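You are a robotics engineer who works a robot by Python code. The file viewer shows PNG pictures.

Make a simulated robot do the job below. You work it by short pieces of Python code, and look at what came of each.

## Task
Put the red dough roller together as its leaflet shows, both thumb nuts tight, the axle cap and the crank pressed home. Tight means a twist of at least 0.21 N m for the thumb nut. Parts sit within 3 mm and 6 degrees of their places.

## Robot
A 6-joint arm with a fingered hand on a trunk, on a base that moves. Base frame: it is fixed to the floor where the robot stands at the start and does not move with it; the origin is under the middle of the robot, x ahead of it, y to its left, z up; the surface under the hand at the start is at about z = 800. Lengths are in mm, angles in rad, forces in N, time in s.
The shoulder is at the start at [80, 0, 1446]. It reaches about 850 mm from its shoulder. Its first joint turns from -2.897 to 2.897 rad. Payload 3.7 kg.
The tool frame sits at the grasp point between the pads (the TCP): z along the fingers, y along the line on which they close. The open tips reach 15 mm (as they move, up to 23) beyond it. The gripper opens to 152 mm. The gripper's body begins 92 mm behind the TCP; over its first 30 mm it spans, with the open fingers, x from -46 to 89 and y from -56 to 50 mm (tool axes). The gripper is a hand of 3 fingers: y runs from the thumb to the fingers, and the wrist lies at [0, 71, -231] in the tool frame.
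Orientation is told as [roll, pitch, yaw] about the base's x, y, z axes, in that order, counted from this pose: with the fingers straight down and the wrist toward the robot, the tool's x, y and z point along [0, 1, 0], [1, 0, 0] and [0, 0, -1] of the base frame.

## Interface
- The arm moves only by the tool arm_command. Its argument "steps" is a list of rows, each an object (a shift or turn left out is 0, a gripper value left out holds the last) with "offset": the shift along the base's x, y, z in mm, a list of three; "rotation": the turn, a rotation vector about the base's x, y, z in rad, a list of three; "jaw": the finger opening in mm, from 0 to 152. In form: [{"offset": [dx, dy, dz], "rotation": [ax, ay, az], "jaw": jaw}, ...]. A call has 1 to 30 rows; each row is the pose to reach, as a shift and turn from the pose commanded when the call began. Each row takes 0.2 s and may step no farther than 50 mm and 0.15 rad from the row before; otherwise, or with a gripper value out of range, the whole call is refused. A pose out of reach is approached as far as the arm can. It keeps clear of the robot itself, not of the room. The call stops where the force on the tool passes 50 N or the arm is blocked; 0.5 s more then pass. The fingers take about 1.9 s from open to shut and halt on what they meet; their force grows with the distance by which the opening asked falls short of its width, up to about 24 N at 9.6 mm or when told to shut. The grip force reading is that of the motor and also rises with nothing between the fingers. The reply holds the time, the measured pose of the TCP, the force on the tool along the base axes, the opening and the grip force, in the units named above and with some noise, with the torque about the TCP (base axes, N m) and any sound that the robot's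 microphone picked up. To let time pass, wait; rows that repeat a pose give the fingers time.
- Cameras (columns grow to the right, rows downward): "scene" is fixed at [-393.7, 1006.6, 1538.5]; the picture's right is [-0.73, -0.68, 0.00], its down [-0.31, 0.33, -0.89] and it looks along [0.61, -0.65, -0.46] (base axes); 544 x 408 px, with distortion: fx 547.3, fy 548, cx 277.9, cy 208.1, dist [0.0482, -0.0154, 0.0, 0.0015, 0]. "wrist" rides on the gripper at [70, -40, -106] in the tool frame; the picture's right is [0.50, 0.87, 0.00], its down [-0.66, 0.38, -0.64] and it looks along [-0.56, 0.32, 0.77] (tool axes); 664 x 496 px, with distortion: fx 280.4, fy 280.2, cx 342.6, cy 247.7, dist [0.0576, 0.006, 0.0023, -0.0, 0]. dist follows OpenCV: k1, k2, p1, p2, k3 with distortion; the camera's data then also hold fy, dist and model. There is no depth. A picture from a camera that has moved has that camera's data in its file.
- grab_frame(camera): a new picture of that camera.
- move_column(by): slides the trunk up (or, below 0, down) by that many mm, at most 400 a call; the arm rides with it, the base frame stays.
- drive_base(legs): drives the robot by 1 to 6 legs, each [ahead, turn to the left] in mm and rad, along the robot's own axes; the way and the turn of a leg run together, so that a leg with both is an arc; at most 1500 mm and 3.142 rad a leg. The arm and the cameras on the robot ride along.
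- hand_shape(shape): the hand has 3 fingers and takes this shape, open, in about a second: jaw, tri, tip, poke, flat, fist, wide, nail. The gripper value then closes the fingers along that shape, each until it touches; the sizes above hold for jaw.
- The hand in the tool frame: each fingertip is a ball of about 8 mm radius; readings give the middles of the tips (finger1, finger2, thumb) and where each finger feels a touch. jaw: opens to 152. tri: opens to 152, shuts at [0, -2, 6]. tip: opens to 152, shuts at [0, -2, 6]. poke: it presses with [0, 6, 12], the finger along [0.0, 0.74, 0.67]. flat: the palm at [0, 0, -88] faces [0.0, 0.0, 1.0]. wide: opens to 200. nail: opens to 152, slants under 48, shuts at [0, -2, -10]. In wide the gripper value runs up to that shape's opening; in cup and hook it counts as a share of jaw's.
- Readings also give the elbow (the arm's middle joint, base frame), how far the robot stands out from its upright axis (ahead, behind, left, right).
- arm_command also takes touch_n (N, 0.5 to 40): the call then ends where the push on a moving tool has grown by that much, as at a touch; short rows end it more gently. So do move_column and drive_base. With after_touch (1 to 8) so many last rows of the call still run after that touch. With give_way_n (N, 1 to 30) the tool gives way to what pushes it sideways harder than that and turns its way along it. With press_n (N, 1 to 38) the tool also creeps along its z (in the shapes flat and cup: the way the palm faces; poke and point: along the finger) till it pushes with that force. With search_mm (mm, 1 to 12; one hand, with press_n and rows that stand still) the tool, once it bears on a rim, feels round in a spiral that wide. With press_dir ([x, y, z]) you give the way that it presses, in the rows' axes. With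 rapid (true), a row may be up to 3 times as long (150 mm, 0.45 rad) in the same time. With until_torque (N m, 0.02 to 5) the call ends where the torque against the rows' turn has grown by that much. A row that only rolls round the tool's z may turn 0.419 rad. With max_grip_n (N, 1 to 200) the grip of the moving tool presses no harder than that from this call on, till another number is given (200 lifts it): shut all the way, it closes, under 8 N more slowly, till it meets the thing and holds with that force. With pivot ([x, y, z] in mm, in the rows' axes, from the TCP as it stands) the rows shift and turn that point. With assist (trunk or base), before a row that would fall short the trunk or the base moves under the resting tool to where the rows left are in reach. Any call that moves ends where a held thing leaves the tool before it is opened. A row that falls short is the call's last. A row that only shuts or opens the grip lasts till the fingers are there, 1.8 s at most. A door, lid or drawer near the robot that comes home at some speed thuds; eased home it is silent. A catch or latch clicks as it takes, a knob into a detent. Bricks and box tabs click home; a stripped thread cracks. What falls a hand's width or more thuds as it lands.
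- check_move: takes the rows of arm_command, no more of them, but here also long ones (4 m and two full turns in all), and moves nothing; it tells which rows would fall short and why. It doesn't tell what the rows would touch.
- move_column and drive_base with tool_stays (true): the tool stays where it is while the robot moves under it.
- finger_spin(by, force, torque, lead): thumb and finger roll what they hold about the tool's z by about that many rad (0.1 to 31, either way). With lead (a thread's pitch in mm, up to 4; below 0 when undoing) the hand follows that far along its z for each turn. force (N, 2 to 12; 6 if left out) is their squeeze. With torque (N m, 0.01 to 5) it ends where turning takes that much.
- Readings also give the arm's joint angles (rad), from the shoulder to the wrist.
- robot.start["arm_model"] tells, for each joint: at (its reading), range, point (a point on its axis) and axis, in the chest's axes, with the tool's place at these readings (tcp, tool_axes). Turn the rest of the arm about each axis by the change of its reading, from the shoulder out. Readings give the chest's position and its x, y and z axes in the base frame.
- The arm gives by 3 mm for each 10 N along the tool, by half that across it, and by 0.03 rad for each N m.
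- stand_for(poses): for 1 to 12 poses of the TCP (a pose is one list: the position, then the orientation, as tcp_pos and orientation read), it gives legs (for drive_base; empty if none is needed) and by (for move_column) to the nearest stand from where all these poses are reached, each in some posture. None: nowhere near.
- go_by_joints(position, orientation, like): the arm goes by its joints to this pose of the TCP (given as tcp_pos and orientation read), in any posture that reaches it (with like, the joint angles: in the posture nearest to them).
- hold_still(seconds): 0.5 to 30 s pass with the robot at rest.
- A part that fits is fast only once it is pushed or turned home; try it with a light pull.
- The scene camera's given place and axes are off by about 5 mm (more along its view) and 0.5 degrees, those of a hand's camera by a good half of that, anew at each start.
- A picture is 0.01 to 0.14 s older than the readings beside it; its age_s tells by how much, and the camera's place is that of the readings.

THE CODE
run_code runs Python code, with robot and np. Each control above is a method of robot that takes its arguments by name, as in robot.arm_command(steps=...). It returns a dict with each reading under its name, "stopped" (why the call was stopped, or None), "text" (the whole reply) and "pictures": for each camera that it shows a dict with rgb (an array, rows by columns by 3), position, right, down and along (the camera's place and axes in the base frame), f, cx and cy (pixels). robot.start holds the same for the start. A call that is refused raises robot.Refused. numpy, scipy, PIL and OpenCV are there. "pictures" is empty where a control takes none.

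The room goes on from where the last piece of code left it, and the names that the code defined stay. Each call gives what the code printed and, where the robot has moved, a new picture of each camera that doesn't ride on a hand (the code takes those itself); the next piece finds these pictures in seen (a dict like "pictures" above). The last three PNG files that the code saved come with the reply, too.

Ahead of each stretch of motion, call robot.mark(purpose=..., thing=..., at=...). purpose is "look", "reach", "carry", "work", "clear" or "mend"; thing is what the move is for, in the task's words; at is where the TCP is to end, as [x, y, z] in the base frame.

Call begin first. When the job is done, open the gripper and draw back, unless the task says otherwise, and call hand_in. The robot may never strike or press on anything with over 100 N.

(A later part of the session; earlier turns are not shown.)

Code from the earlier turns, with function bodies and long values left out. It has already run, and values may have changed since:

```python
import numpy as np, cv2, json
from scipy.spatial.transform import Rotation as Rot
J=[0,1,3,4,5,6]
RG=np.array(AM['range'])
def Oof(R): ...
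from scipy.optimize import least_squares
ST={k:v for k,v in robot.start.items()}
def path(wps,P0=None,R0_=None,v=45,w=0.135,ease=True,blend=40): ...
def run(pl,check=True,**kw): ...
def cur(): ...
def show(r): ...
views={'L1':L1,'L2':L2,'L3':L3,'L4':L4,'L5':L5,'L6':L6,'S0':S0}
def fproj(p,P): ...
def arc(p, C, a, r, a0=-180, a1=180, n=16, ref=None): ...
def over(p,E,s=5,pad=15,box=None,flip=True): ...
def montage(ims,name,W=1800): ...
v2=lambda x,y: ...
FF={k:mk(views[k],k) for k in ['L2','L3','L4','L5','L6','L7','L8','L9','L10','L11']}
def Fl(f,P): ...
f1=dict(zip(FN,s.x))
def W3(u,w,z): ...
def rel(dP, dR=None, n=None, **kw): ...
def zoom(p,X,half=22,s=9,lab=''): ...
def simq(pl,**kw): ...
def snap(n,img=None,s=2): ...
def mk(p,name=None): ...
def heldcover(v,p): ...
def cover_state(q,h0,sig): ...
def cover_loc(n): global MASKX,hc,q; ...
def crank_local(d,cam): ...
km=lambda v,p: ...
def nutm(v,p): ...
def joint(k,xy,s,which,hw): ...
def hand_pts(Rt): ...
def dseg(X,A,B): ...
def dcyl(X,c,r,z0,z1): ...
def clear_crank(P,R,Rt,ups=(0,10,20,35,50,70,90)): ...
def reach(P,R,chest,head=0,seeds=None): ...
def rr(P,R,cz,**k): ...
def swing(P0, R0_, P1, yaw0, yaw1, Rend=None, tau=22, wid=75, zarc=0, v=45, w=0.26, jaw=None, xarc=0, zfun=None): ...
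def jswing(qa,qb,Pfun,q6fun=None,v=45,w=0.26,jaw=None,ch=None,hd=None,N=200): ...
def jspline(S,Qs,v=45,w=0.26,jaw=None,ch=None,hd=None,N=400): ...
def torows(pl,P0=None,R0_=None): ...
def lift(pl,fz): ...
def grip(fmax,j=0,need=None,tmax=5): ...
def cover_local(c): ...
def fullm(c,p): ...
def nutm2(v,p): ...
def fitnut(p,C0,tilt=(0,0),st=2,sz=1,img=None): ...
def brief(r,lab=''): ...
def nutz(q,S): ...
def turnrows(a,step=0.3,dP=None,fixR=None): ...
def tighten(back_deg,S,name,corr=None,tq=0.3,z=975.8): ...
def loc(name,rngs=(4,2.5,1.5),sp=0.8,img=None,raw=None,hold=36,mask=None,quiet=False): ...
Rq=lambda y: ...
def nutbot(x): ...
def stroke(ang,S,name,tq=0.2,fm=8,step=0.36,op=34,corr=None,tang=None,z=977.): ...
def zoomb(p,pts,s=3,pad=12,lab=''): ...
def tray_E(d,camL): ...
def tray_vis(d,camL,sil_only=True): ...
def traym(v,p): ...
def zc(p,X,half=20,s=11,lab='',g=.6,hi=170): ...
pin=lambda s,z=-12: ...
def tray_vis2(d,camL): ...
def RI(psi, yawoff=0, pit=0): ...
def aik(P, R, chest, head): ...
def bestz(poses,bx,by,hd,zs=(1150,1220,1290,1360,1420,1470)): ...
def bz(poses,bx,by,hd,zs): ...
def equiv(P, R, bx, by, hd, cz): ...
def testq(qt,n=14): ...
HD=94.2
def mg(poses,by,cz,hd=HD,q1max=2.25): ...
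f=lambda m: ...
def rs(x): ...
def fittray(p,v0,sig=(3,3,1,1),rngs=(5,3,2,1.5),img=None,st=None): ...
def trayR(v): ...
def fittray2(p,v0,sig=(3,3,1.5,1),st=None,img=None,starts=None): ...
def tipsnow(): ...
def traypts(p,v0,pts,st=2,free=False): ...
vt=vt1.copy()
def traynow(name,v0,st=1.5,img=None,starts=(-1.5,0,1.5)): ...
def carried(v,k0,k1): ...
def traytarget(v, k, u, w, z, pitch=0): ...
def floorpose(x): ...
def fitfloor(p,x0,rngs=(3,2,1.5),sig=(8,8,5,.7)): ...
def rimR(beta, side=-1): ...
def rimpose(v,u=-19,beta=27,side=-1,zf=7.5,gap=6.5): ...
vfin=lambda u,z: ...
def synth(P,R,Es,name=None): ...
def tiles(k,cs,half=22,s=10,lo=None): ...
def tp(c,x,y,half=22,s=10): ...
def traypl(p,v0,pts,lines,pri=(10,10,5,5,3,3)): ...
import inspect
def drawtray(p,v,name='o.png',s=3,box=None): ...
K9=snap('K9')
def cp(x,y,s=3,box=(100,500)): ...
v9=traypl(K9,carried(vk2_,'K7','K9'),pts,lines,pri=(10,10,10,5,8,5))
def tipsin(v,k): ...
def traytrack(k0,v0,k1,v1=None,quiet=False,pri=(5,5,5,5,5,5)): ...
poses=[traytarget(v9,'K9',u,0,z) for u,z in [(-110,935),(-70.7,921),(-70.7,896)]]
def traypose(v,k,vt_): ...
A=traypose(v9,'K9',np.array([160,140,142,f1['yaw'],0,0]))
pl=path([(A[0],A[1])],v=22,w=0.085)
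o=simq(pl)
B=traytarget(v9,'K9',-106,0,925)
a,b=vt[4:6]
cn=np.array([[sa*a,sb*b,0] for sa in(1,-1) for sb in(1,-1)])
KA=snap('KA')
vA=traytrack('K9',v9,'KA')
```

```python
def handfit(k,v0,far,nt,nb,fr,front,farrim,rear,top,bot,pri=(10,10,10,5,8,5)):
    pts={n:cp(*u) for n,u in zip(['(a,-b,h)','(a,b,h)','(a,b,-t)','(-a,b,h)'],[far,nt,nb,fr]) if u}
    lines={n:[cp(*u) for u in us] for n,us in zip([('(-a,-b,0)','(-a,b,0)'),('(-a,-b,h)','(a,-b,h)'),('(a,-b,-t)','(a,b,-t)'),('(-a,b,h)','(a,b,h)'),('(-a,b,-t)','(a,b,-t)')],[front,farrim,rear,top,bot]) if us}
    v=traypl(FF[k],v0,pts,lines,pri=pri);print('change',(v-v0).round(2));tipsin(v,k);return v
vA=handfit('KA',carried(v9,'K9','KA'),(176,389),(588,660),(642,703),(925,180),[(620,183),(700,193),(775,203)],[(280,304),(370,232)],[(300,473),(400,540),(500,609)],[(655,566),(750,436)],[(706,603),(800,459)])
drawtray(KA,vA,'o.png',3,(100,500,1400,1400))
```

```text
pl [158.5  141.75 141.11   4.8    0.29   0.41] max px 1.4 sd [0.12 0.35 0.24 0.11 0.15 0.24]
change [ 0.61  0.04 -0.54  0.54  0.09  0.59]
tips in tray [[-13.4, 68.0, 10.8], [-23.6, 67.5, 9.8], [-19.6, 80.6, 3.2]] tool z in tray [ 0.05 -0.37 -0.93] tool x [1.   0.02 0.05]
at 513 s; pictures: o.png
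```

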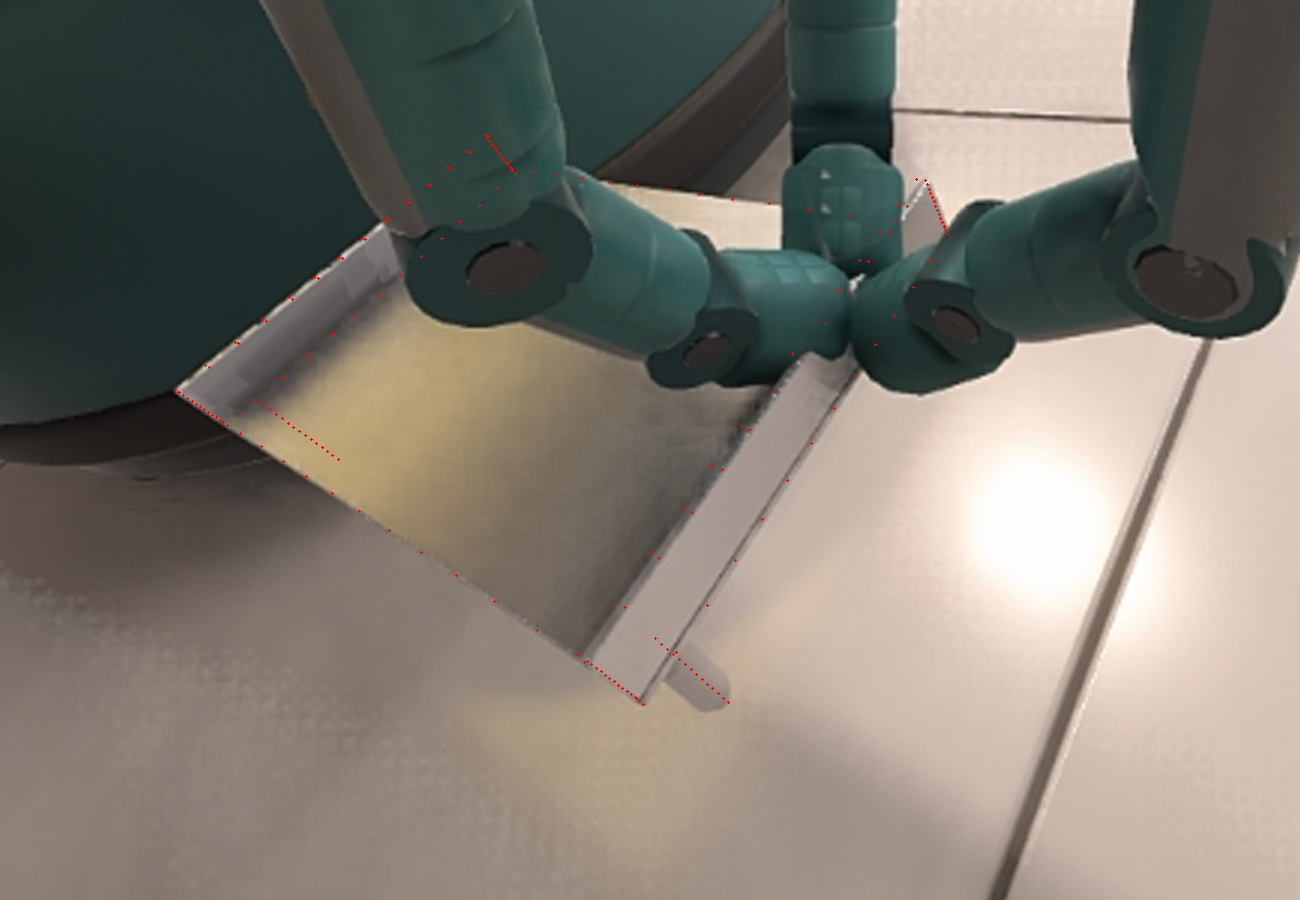

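```python
r=robot.move_column(by=390);show(r)
ok=r['stopped'] is None and r['grip_force']>20 and abs(r['gripper_width']-12.5)<1.5 and r['wrist_torque'][0]>0.08
KB=snap('KB');vB=traytrack('KA',vA,'KB')
if ok and np.abs(vB-carried(vA,'KA','KB'))[3:].max()<2.5:
    r=robot.move_column(by=387);show(r)
    KB=snap('KB');vB=traytrack('KA',vA,'KB')
tipsin(vB,'KB');drawtray(KB,vB,'o.png',3,(100,500,1400,1400))
```

```text
t 517.8 stop None Pcam [134.17 210.25 542.08] Ocam [  2.55 -21.53 -84.89] P [133.4, 209.7, 541.8] F [0.1, 0.1, -1.1] T [0.1, 0.04, -0.01] w 12.5 g 24.4 q [ 0.32  0.37  1.33  0.08 -1.38  2.78] chest [24.0, -259.1, 1090.0]
   > touch: [[3.1, 1.4, 0.9], [-2.9, -0.5, 2.4], [0.0, -6.1, 6.6]]
track [159.48 141.78 531.45   5.72  -0.27  -0.36] d [-0.01  0.76  0.73  0.91 -0.36 -0.64] n 81 / 131 med px 0.22
t 523.0 stop None Pcam [134.33 210.13 929.19] Ocam [  2.5  -21.43 -84.7 ] P [134.8, 210.0, 929.1] F [0.7, -1.2, -1.8] T [0.13, 0.01, -0.02] w 12.5 g 24.5 q [ 0.32  0.37  1.34  0.08 -1.39  2.78] chest [24.5, -258.2, 1473.9]
   > touch: [[3.9, 1.0, 1.2], [-3.2, 0.3, 2.6], [0.2, -6.0, 6.4]]
track [159.53 141.45 917.63   5.26   0.05   1.02] d [-0.31  0.45 -0.05  0.28 -0.15  0.69] n 101 / 131 med px 0.28
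tips in tray [[-12.9, 67.6, 10.9], [-23.2, 67.2, 9.7], [-19.0, 80.2, 3.2]] tool z in tray [ 0.06 -0.37 -0.93] tool x [1.   0.02 0.06]
at 523 s; pictures: scene, o.png
```

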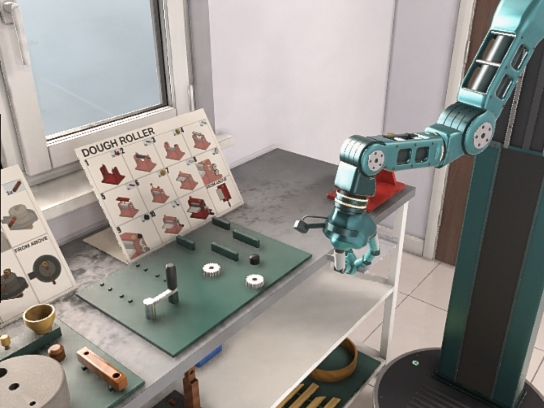

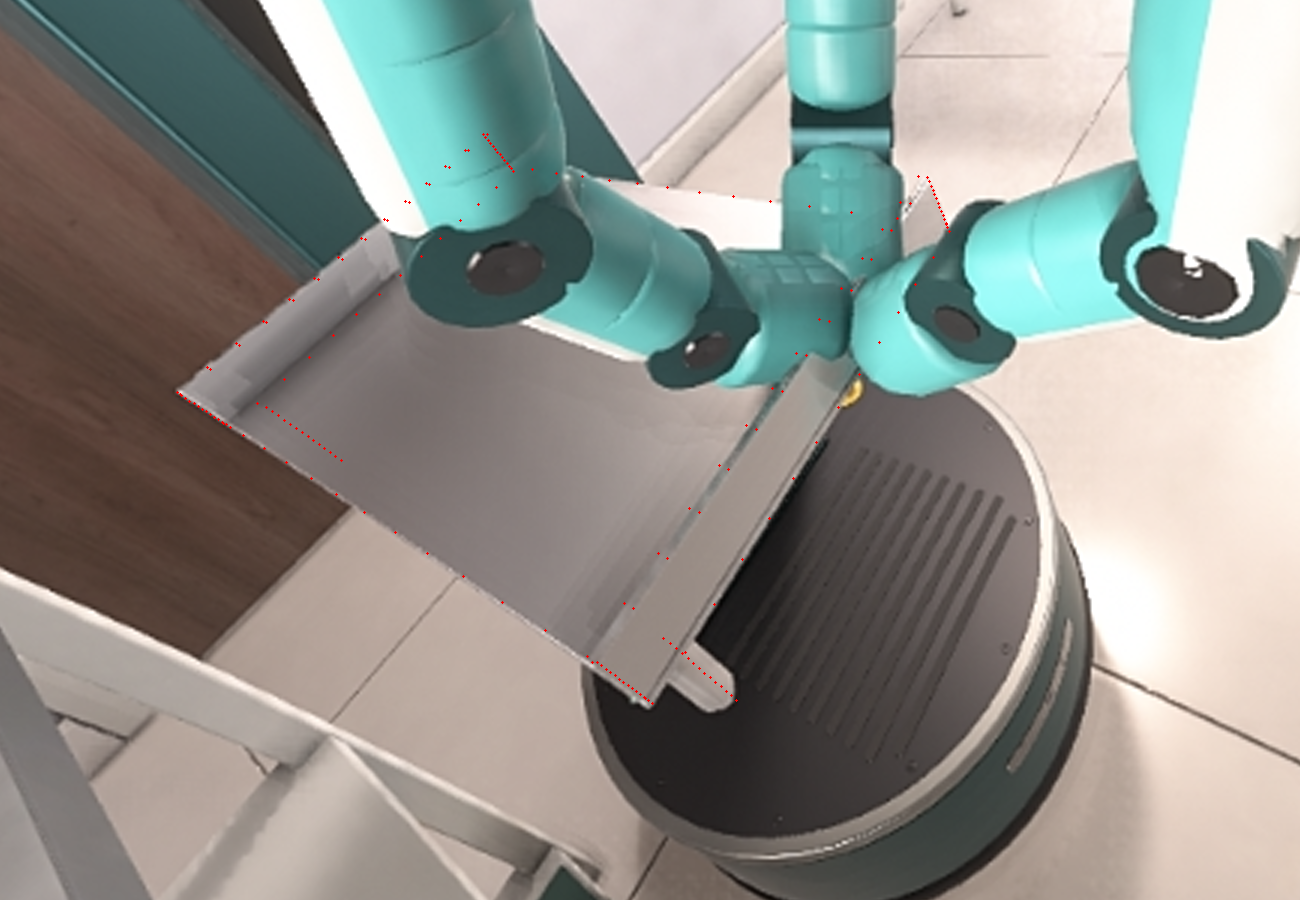

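```python
B=traytarget(vB,'KB',-108,0,924);P,R=cur()
ctrl=W3(-112,300,932)
N=60;s=np.linspace(0,1,N)[:,None];C=(1-s)**2*P+2*s*(1-s)*ctrl+s**2*B[0]
rv=Rot.from_matrix(B[1]@R.T).as_rotvec()
Ls=np.r_[0,np.cumsum(np.linalg.norm(np.diff(C,axis=0),axis=1))];n=int(np.ceil(Ls[-1]/30+3));wt=np.ones(n);wt[:3]=[.25,.55,.8];wt[-3:]=[.75,.5,.2];ss=np.cumsum(wt)/wt.sum()*Ls[-1]
pl=[(np.array([np.interp(x,Ls,C[:,i]) for i in range(3)]),Rot.from_rotvec(rv*x/Ls[-1]).as_matrix()@R,None) for x in ss]
print(len(pl),B[0]);o=simq(pl)
robot.mark(purpose='carry',thing='tray',at=traytarget(vB,'KB',-70.7,0,896)[0].round(1).tolist())
r=run(pl)
KC=snap('KC','w.png');vC=traytrack('KB',vB,'KC');tipsin(vC,'KC')
```

```text
20 [ 318.82 -242.34  935.17]
max err 0.0 qmin [ 0.34 -0.04  1.37  0.08 -1.88  1.41] qmax [ 1.81  0.35  1.91  0.34 -1.4   2.76] elbow zmin [  39. -174. 1131.]
t 527.3 stop None Pcam [ 321.85 -241.24  933.51] Ocam [  3.34 -21.42 -86.02] P [318.8, -242.7, 934.0] F [0.1, -0.3, -2.6] T [0.11, 0.05, 0.02] w 12.5 g 23.8 q [ 1.8  -0.02  1.88  0.34 -1.87  1.42] chest [24.8, -258.6, 1473.9]
   > touch: [-, [-3.3, 0.0, 1.3], [-0.1, -5.6, 5.2]]
track [ 345.29 -314.9   919.53    4.44   -0.68    1.93] d [-0.7  -4.55 -2.67  0.2  -0.73  1.69] n 77 / 120 med px 0.16
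tips in tray [[-12.1, 71.9, 14.1], [-22.3, 71.6, 12.7], [-17.9, 84.6, 6.5]] tool z in tray [ 0.09 -0.35 -0.93] tool x [1.   0.01 0.09]
at 527 s; pictures: scene, w.png
```

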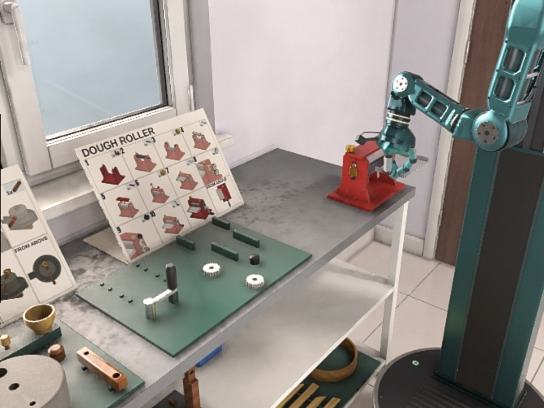

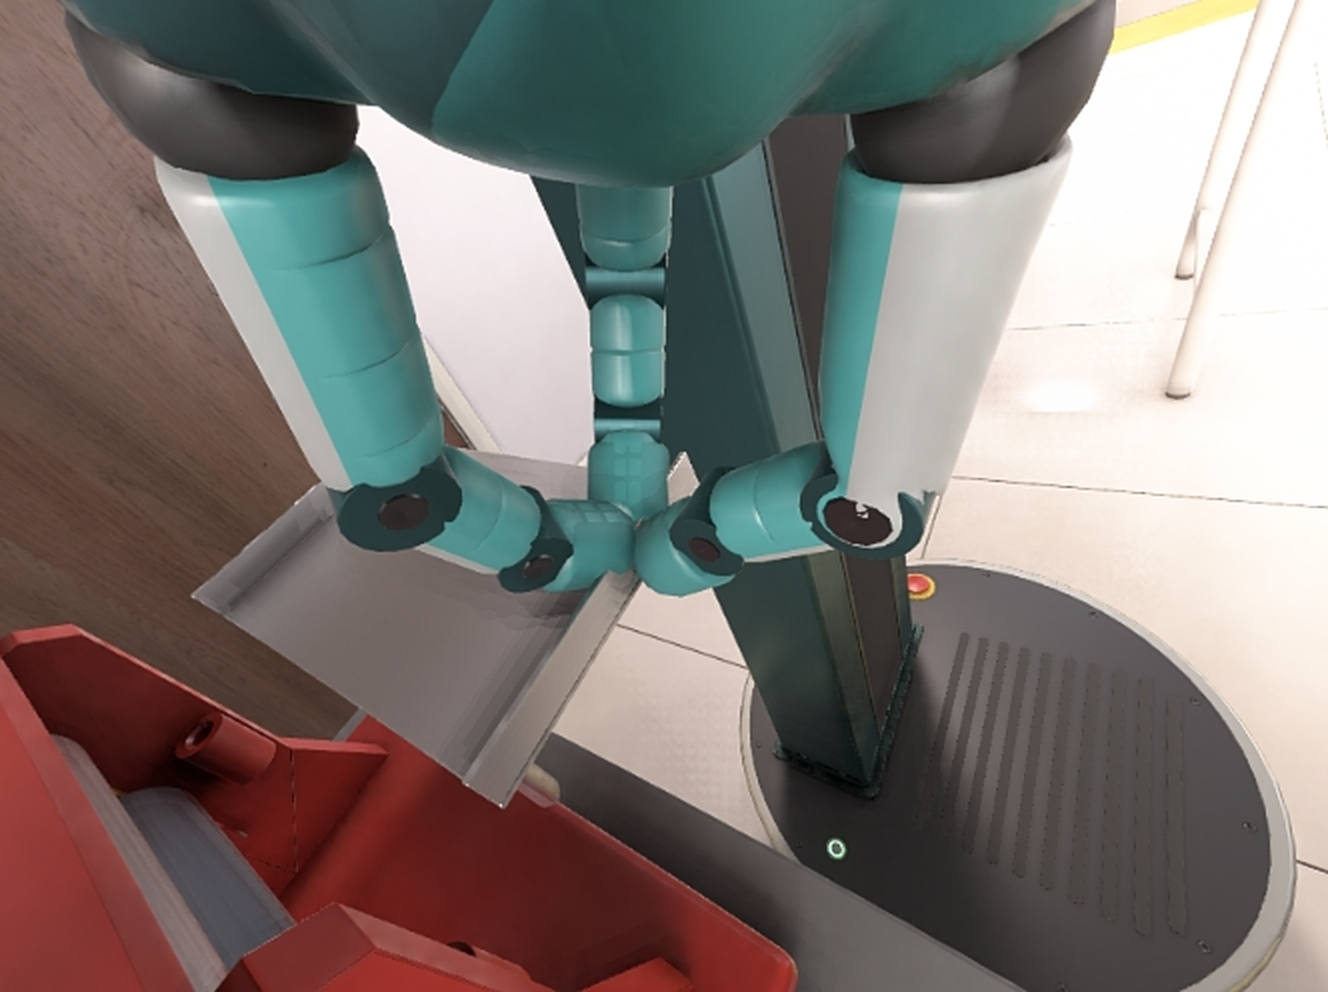

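```python
drawtray(KC,carried(vB,'KB','KC'),'o.png',3,(100,500,1400,1400))
```

```text
at 527 s; pictures: o.png
```

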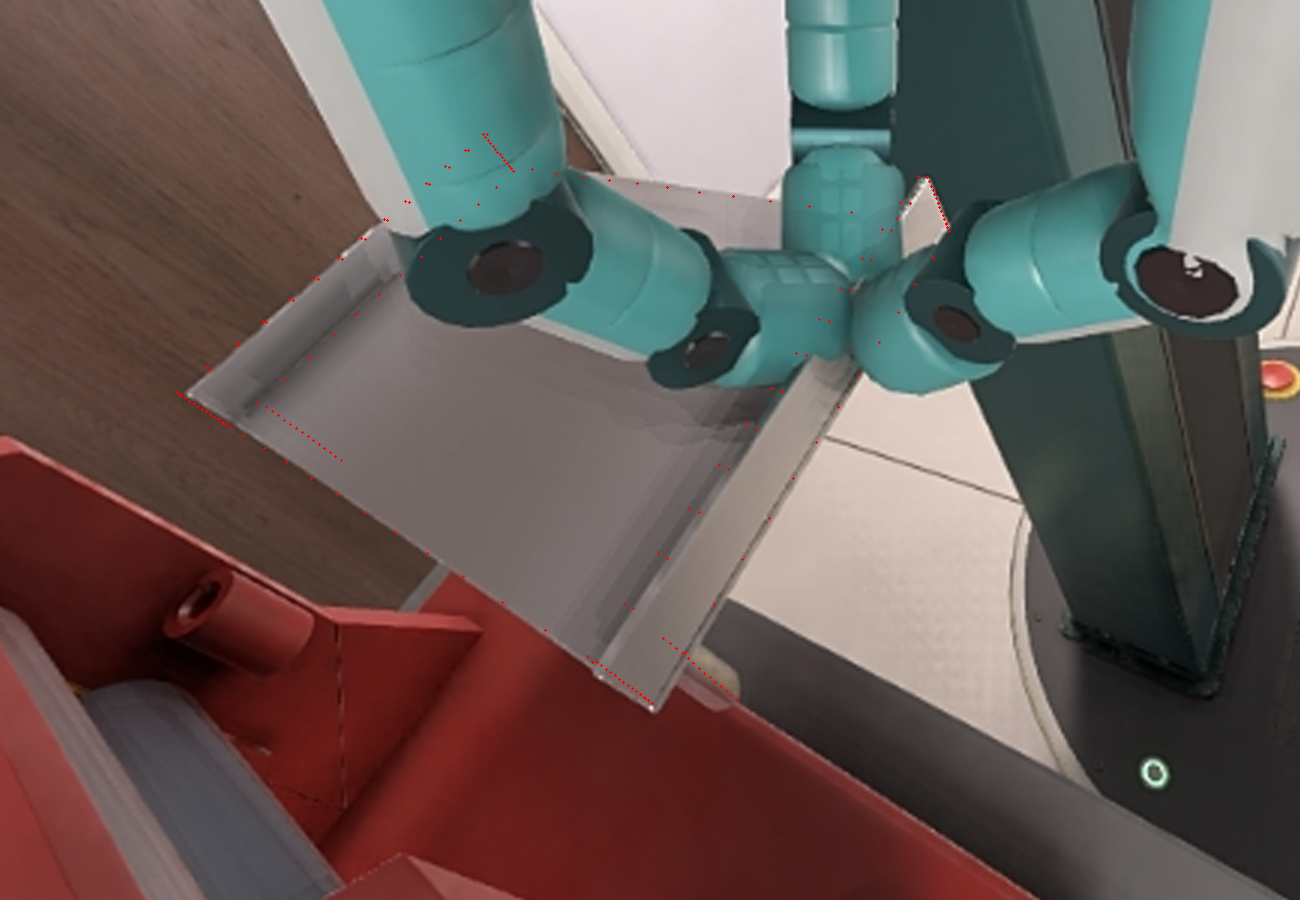

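```python
def traymask(v,k):
    def m(p):
        a,b,t,h,tw,pu,pw,pl_,pr=vt[4:13];R=trayR(v)
        X=np.array([[sa*a,sb*b,z] for sa in(1,-1) for sb in(1,-1) for z in(-t,h)]);X=np.vstack([X,(X[:,None]+X[None]).reshape(-1,3)/2])
        M=np.zeros(p['mask'].shape,np.uint8);cv2.fillConvexPoly(M,cv2.convexHull(fproj(p,v[:3]+X@R.T).round().astype(np.int32)),1)
        for sg in(1,-1):
            u=fproj(p,v[:3]+np.array([[pu,sg*pw,0],[pu,sg*pw,-pl_-2]])@R.T).round().astype(int);cv2.line(M,tuple(map(int,u[0])),tuple(map(int,u[1])),1,22 if sg>0 else 12)
        return cv2.dilate(M,np.ones((11,11),np.uint8))
    return m
v0=carried(vB,'KB','KC');raw_=dict(FF['KC'])
q=loc('KC',raw=views['KC'],mask=traymask(v0,'KC'),img='l.png')
montage(tiles('KC',[(192,596),(468,785),(503,807),(684,455),(535,790),(200,738)],half=16,s=12),'m.png')
```

```text
loc KC shift [-1.49 -0.36  0.02] n 99 med 0.19 tool in frame [-125.48   71.33  933.58]
at 527 s; pictures: l.png, m.png
```

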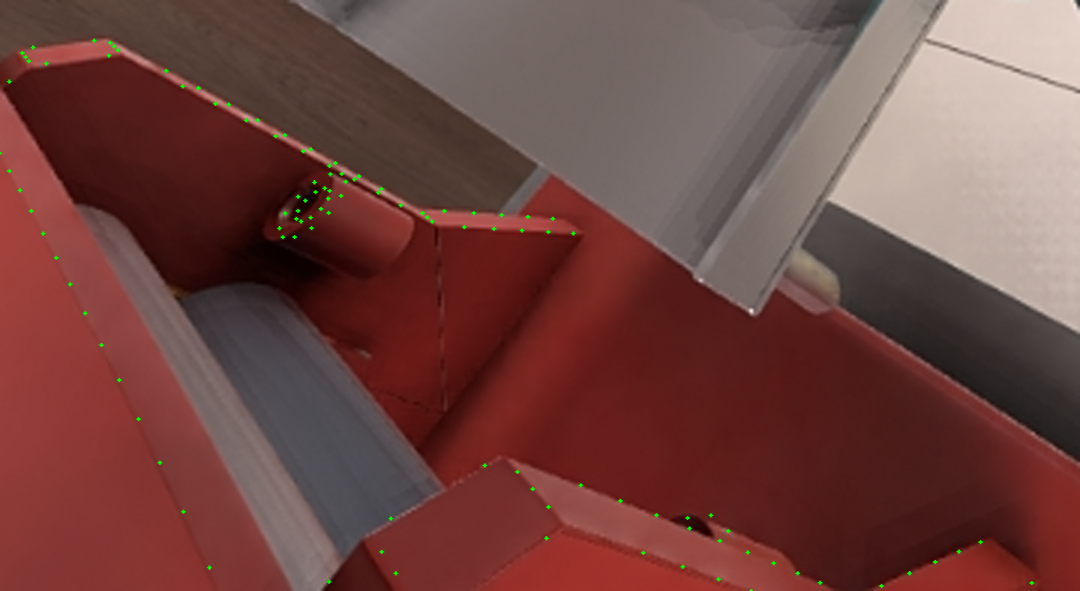

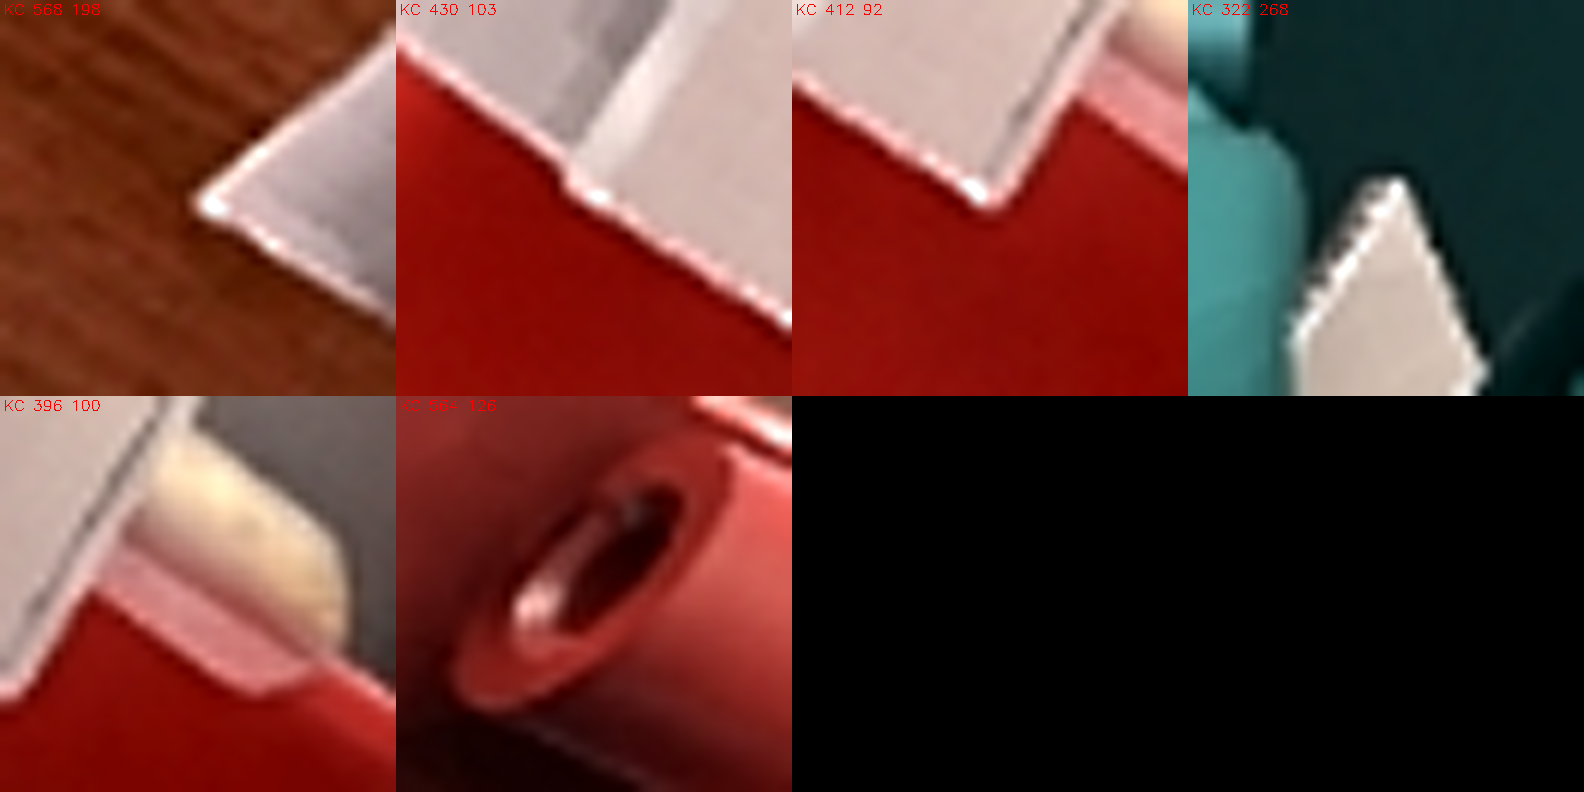

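```python
T=lambda c,x,y:tp(c,x,y,16,12)
pts={'(a,-b,h)':T((568,198),192,205),'(a,b-tw,h)':T((430,103),165,183),'(a,b,h)':T((430,103),201,205),'(a,b,-t)':T((412,92),205,215),'(-a,b,h)':T((322,268),214,175)}
lines={('(-a,-b,0)','(-a,b,0)'):[cp(620,179),cp(700,190),cp(770,198)],('(-a,-b,h)','(a,-b,h)'):[T((568,198),380,40),cp(370,233)],('(a,-b,-t)','(a,b,-t)'):[cp(300,469),cp(400,533),T((430,103),10,55),T((430,103),150,160)],('(-a,b,-t)','(a,b,-t)'):[T((412,92),285,90),cp(743,572),cp(822,440)],('(-a,b,-t)','(-a,b,h)'):[T((322,268),295,365)]}
v0=carried(vB,'KB','KC')
vC=traypl(FF['KC'],v0,pts,lines,pri=(10,10,10,5,8,5));print((vC-v0).round(2));tipsin(vC,'KC')
def trayfr(v):
    R=trayR(v);a,b,t,h,tw,pu,pw,pl_,pr=vt[4:13]
    print('centre',Fl(f1,v[:3])[0].round(1),'yaw %.2f roll %.2f pitch %.2f'%(v[3]-f1['yaw'],v[4],v[5]))
    for n,x in(('pin+',(pu,pw,-t-20)),('pin-',(pu,-pw,-t-20)),('rear+',(a,b,h)),('rear-',(a,-b,h))): print('  ',n,Fl(f1,v[:3]+R@np.array(x))[0].round(1))
trayfr(vC);drawtray(FF['KC'],vC,'o.png',3,(100,500,1400,1400))
a,b,t,h,tw,pu,pw,pl_,pr=vt[4:13];R=trayR(vC)
E=np.vstack([arc(np.array([0,0,0.]),np.array([0,0,1.]),1,3)[:0]]) if False else None
th=np.linspace(0,2*np.pi,24,endpoint=False)
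def ringpts(c,r,R=np.eye(3),o=0): return o+(np.array(c)+np.c_[r*np.cos(th),r*np.sin(th),0*th])@R.T
X=np.vstack([ringpts((pu,pw,-t-z),3,R,vC[:3]) for z in(14,20)]);S=np.vstack([ringpts(W3(-32.9,-68.7,894.2),r) for r in(3.6,6.2)])
montage([over(FF['KC'],X,s=12,pad=10),over(FF['KC'],S,s=12,pad=10)],'m.png')
```

```text
pl [ 344.39 -310.06  922.13    3.59   -0.18    2.07] max px 0.7 sd [0.11 0.27 0.23 0.1  0.16 0.23]
[-0.    0.69 -0.19 -0.61 -0.19  1.83]
tips in tray [[-14.0, 66.7, 10.8], [-24.2, 66.2, 9.4], [-20.0, 79.3, 3.1]] tool z in tray [ 0.09 -0.36 -0.93] tool x [1.   0.03 0.09]
centre [-106.4    1.3  922.1] yaw -0.51 roll -0.18 pitch 2.07
   pin+ [-68.8  69.6 898.7]
   pin- [-70.  -67.7 899.2]
   rear+ [-60.5  74.1 932. ]
   rear- [-61.8 -72.1 932.5]
at 527 s; pictures: o.png, m.png
```

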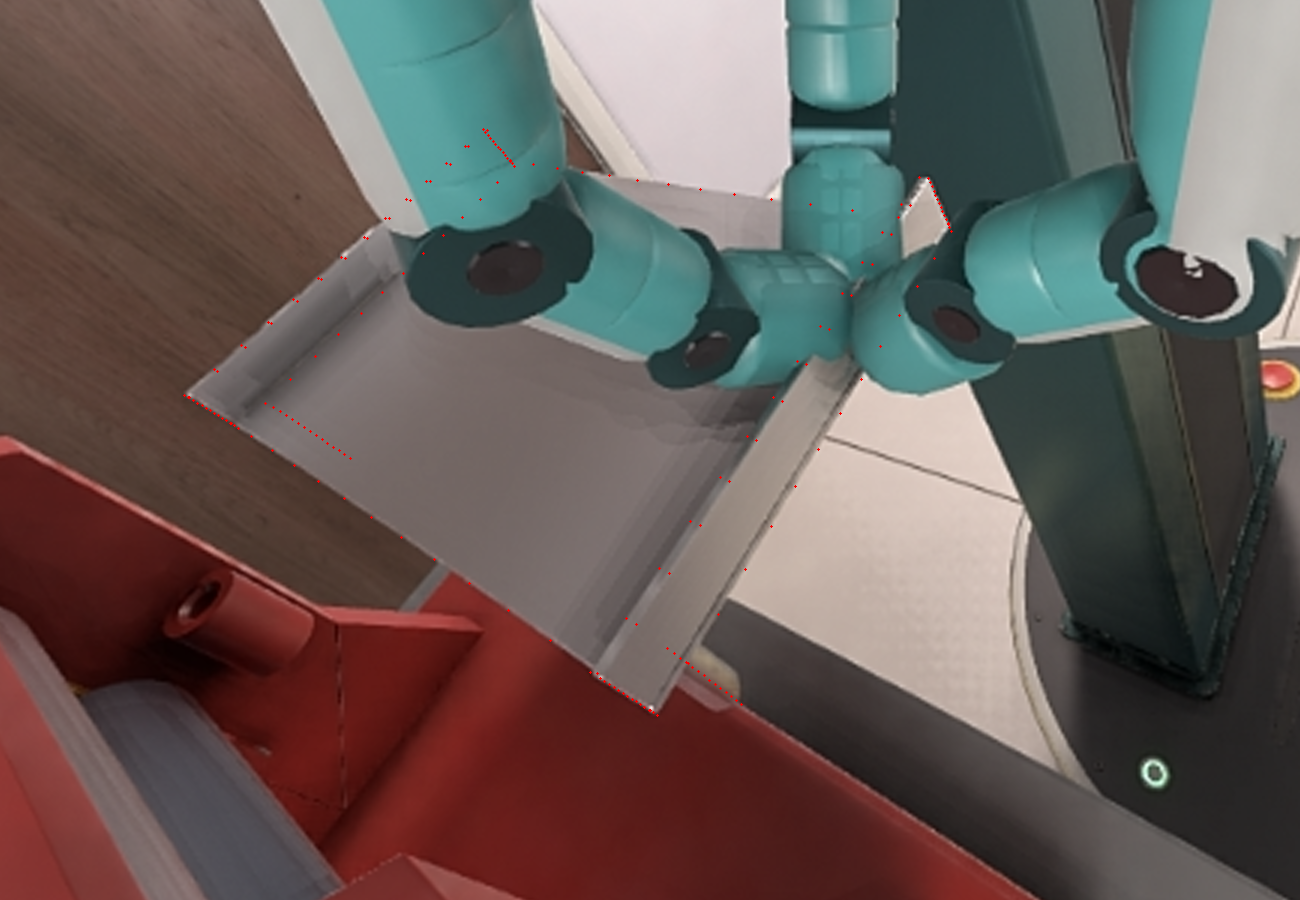

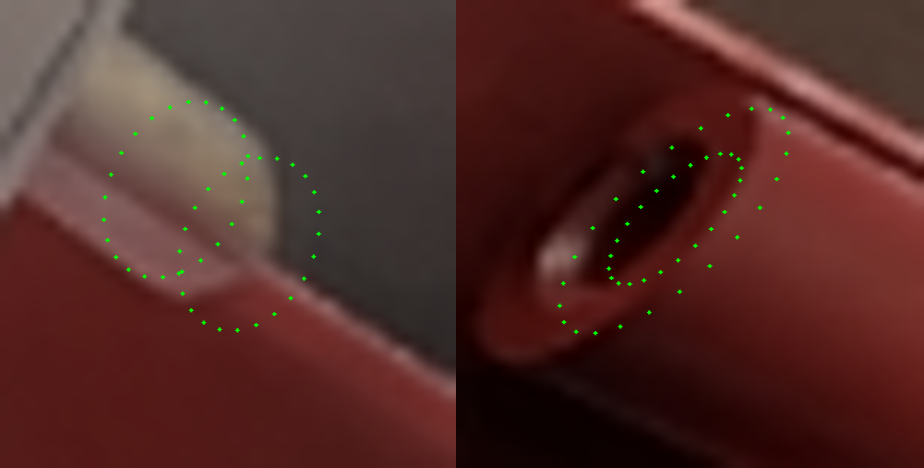

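```python
cand=[]
for k,p in FF.items():
    if not isinstance(p,dict) or 'rgb' not in p or p['rgb'].shape[1]!=664: continue
    for sg in(1,-1):
        X=W3(-32.9,sg*68.7,894.2);d=X-p['position']
        if d@p['along']<30: continue
        u=fproj(p,X)[0]
        if 15<u[0]<650 and 15<u[1]<480 and np.linalg.norm(d)<330 and not p['mask'][int(u[1]),int(u[0])]:
            cand.append((np.linalg.norm(d),k,sg,Fl(f1,p['position'])[0].round(),'E' in p))
cand.sort(key=lambda x:x[0]);print(len(cand))
ims=[]
for d,k,sg,c,e in cand[:48]:
    p=FF[k];z=zoom(p,W3(-32.9,sg*68.7,894.2),half=20,s=5,lab='%s %+d'%(k,sg));z=np.clip(z.astype(float)*1.5,0,255).astype(np.uint8);ims.append(z)
    print(k,sg,int(d),c,e,end=' | ')
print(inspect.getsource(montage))
montage(ims,'m.png')
```

```text
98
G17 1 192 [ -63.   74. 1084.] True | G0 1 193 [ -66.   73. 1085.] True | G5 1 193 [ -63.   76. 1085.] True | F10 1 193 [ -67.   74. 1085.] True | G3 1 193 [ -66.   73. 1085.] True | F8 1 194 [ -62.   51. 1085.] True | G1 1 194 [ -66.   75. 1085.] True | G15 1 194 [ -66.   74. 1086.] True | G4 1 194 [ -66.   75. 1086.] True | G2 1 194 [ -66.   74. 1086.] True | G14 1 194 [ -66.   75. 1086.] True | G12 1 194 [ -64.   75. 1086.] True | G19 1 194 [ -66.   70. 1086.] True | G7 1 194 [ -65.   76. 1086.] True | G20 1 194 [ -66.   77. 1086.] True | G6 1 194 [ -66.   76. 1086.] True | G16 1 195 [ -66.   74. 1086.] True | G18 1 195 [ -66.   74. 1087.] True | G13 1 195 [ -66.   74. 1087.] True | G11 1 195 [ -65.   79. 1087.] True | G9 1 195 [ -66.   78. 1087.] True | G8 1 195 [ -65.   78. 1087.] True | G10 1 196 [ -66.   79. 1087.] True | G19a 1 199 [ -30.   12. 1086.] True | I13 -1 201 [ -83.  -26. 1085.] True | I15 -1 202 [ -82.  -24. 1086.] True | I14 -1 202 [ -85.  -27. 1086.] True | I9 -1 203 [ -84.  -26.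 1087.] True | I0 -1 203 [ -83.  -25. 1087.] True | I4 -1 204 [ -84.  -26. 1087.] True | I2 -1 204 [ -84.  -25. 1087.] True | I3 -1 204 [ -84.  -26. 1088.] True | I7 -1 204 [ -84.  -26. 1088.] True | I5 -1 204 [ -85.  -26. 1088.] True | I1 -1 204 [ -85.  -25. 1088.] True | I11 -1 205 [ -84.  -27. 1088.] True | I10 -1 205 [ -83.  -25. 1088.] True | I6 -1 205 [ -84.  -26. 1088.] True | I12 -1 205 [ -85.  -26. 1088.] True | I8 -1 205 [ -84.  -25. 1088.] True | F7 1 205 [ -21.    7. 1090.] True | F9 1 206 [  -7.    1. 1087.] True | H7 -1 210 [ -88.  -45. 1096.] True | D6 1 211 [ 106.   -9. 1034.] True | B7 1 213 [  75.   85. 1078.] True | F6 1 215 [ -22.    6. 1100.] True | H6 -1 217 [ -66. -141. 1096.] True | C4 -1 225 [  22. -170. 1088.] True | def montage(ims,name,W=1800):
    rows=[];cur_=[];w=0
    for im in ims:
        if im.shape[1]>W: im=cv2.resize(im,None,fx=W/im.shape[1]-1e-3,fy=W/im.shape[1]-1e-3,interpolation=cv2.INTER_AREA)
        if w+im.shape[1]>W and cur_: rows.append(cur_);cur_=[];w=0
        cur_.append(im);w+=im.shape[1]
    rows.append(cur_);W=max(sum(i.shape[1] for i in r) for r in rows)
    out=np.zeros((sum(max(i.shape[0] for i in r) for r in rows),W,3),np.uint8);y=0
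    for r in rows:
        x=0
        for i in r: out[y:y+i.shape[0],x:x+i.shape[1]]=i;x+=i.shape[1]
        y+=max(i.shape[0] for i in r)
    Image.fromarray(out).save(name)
at 527 s; pictures: m.png
```

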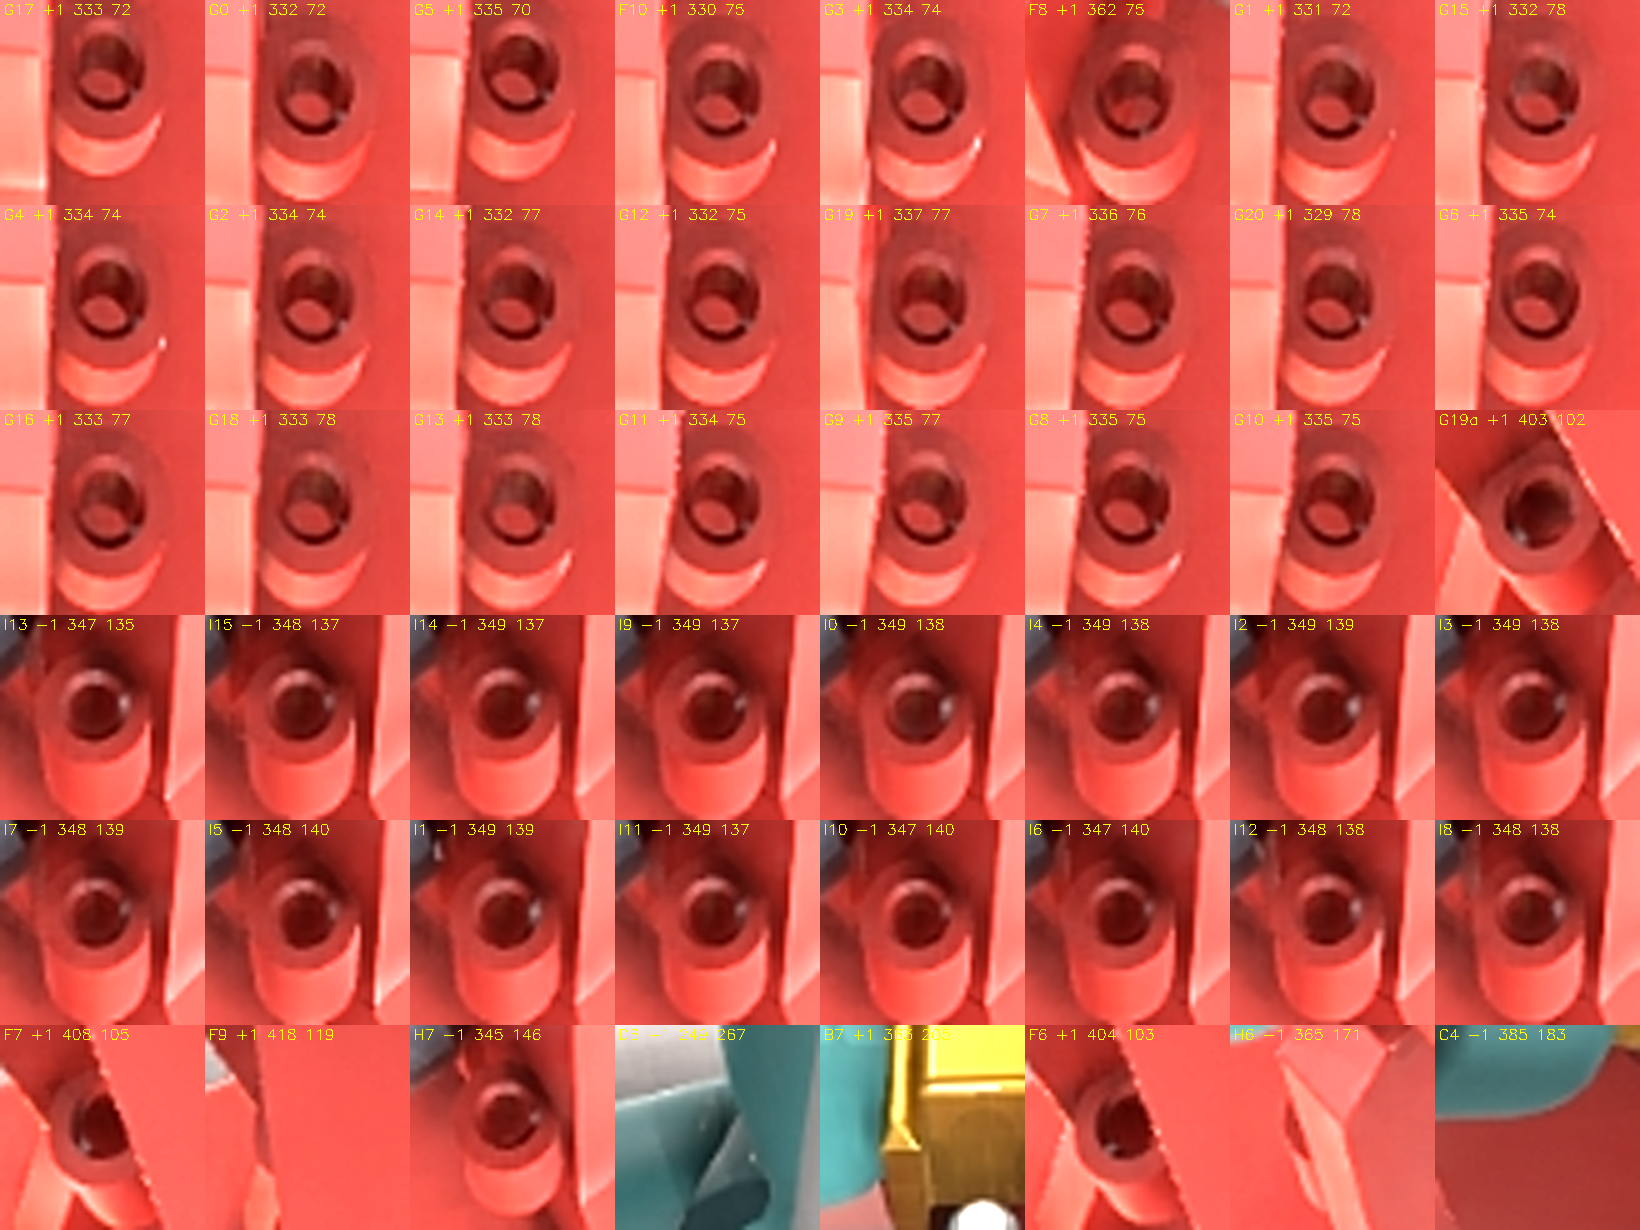

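```python
Z=lambda c,x,y:tp(c,x%205,y%205,20,5)
cK=tuple(int(round(a)) for a in v2(200,738));print(cK)
obs=[('G0',1,Z((332,72),314,92)),('G19a',1,Z((403,102),1538,513)),('F6',1,Z((404,103),1128,1125)),('F8',1,Z((362,75),1133,97)),('G7',1,Z((336,76),1135,302)),('G9',1,Z((335,77),930,507)),
('I13',-1,Z((347,135),97,707)),('I5',-1,Z((348,140),303,913)),('I2',-1,Z((349,139),1326,707)),('H7',-1,Z((345,146),507,1117)),('KC',-1,T(cK,204,172))]
def rs(x): return np.concatenate([fproj(FF[k],W3(x[0],x[3]+sg*x[1],x[2]))[0]-uv for k,sg,uv in obs])
s=least_squares(rs,[-32.9,68.7,894.2,0],loss='soft_l1');print(s.x,np.sqrt(np.diag(np.linalg.inv(s.jac.T@s.jac)))*.6);print(s.fun.reshape(-1,2).round(1).tolist())
sk=s.x
S=lambda sg:np.vstack([ringpts(W3(sk[0],sk[3]+sg*sk[1],sk[2]),r) for r in(4.5,7.3)])
montage([over(FF['KC'],S(-1),s=10,pad=10),over(FF['KC'],S(1),s=8,pad=10),over(FF['G0'],S(1),s=10,pad=10),over(FF['G19a'],S(1),s=10,pad=10),over(FF['I5'],S(-1),s=10,pad=10)],'m.png')
```

```text
(564, 126)
[-32.47  68.29 896.93  -0.19] [0.15 0.16 0.5  0.14]
[[-0.3, 0.2], [-0.2, 0.3], [-0.2, 0.3], [-0.1, 0.5], [-0.3, 0.2], [-0.1, 0.9], [-0.0, -0.2], [-0.6, -0.7], [-0.2, -0.7], [-0.3, -0.1], [-0.4, 1.2]]
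at 527 s; pictures: m.png
```

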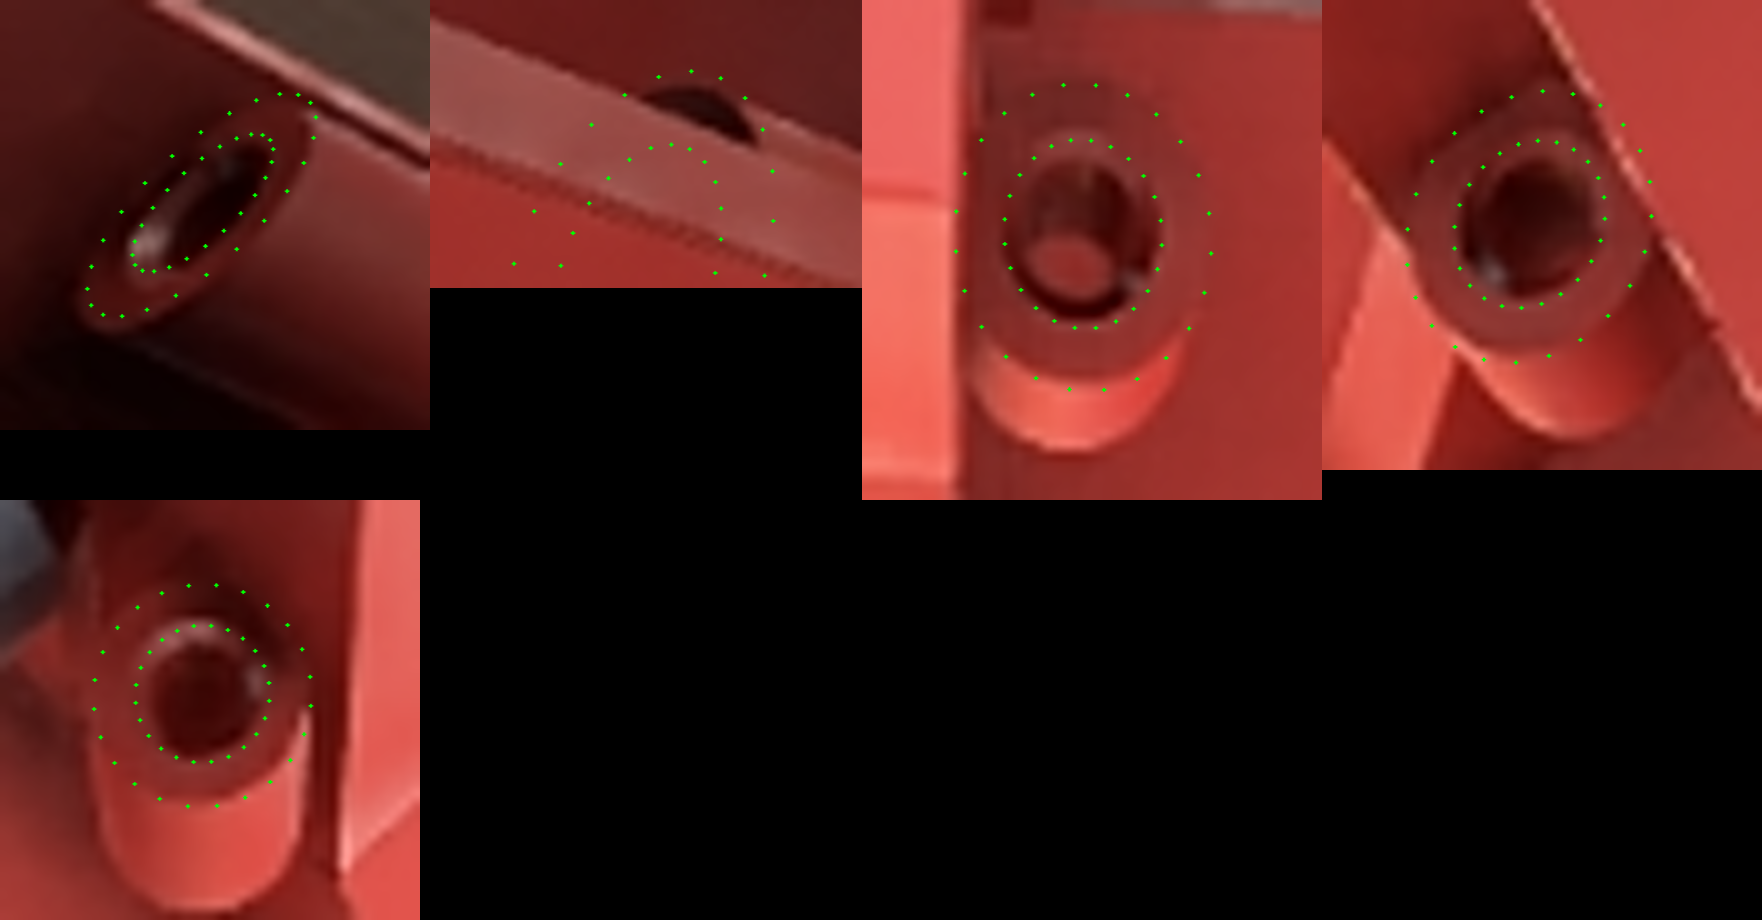

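```python
vt[11]=16.0
def traymove(v,k,u,w,z,pitch=0,roll=0,yaw=0):
    # increment from the localised pose to the wanted tray pose
    P,R=FF[k]['tool'];vt_=np.r_[W3(u,w,z),f1['yaw']+yaw,roll,pitch];P1,R1=traypose(v,k,vt_);dP=P1-P;dR=Rot.from_matrix(R1@R.T).as_rotvec();print('dP',dP.round(1),'dR deg',np.degrees(dR).round(2));return dP,dR
dP,dR=traymove(vC,'KC',-88.5,-0.2,921.5,pitch=-0.4)
r=rel(dP,dR,n=4)
KD=snap('KD');v0=carried(vC,'KC','KD');q=loc('KD',raw=views['KD'],mask=traymask(v0,'KD'),img='l.png');v0=carried(vC,'KC','KD')
vD=traytrack('KC',vC,'KD');tipsin(vD,'KD');trayfr(vD);drawtray(FF['KD'],vD,'o.png',3,(0,500,1300,1490))
```

```text
dP [16.8 -0.5 -1.3] dR deg [ 0.35 -2.46  0.51]
t 528.4 stop None Pcam [ 335.11 -242.28  934.8 ] Ocam [  5.98 -21.07 -86.53] P [333.8, -243.3, 934.2] F [0.5, 0.2, -2.3] T [0.17, 0.07, -0.03] w 12.5 g 24.1 q [ 1.81 -0.    1.86  0.35 -1.83  1.39] chest [24.8, -258.6, 1473.9]
   > touch: [-, [-3.4, -0.1, 1.8], [-0.1, -6.6, 6.0]]
loc KD shift [-0.65  0.53 -1.05] n 106 med 0.23 tool in frame [-111.44   70.05  933.91]
track [ 359.09 -310.29  923.16    3.7    -0.16   -0.4 ] d [-0.39 -0.23  0.16 -0.33 -0.25  0.01] n 113 / 122 med px 0.10
tips in tray [[-14.0, 66.8, 11.0], [-24.2, 66.2, 9.5], [-20.0, 79.3, 3.2]] tool z in tray [ 0.1  -0.36 -0.93] tool x [0.99 0.03 0.09]
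centre [-91.7   0.1 923.2] yaw -0.40 roll -0.16 pitch -0.40
   pin+ [-53.3  68.4 901.4]
   pin- [-54.2 -68.9 901.8]
   rear+ [-46.5  72.9 935. ]
   rear- [-47.5 -73.3 935.5]
at 528 s; pictures: scene, l.png, o.png
```

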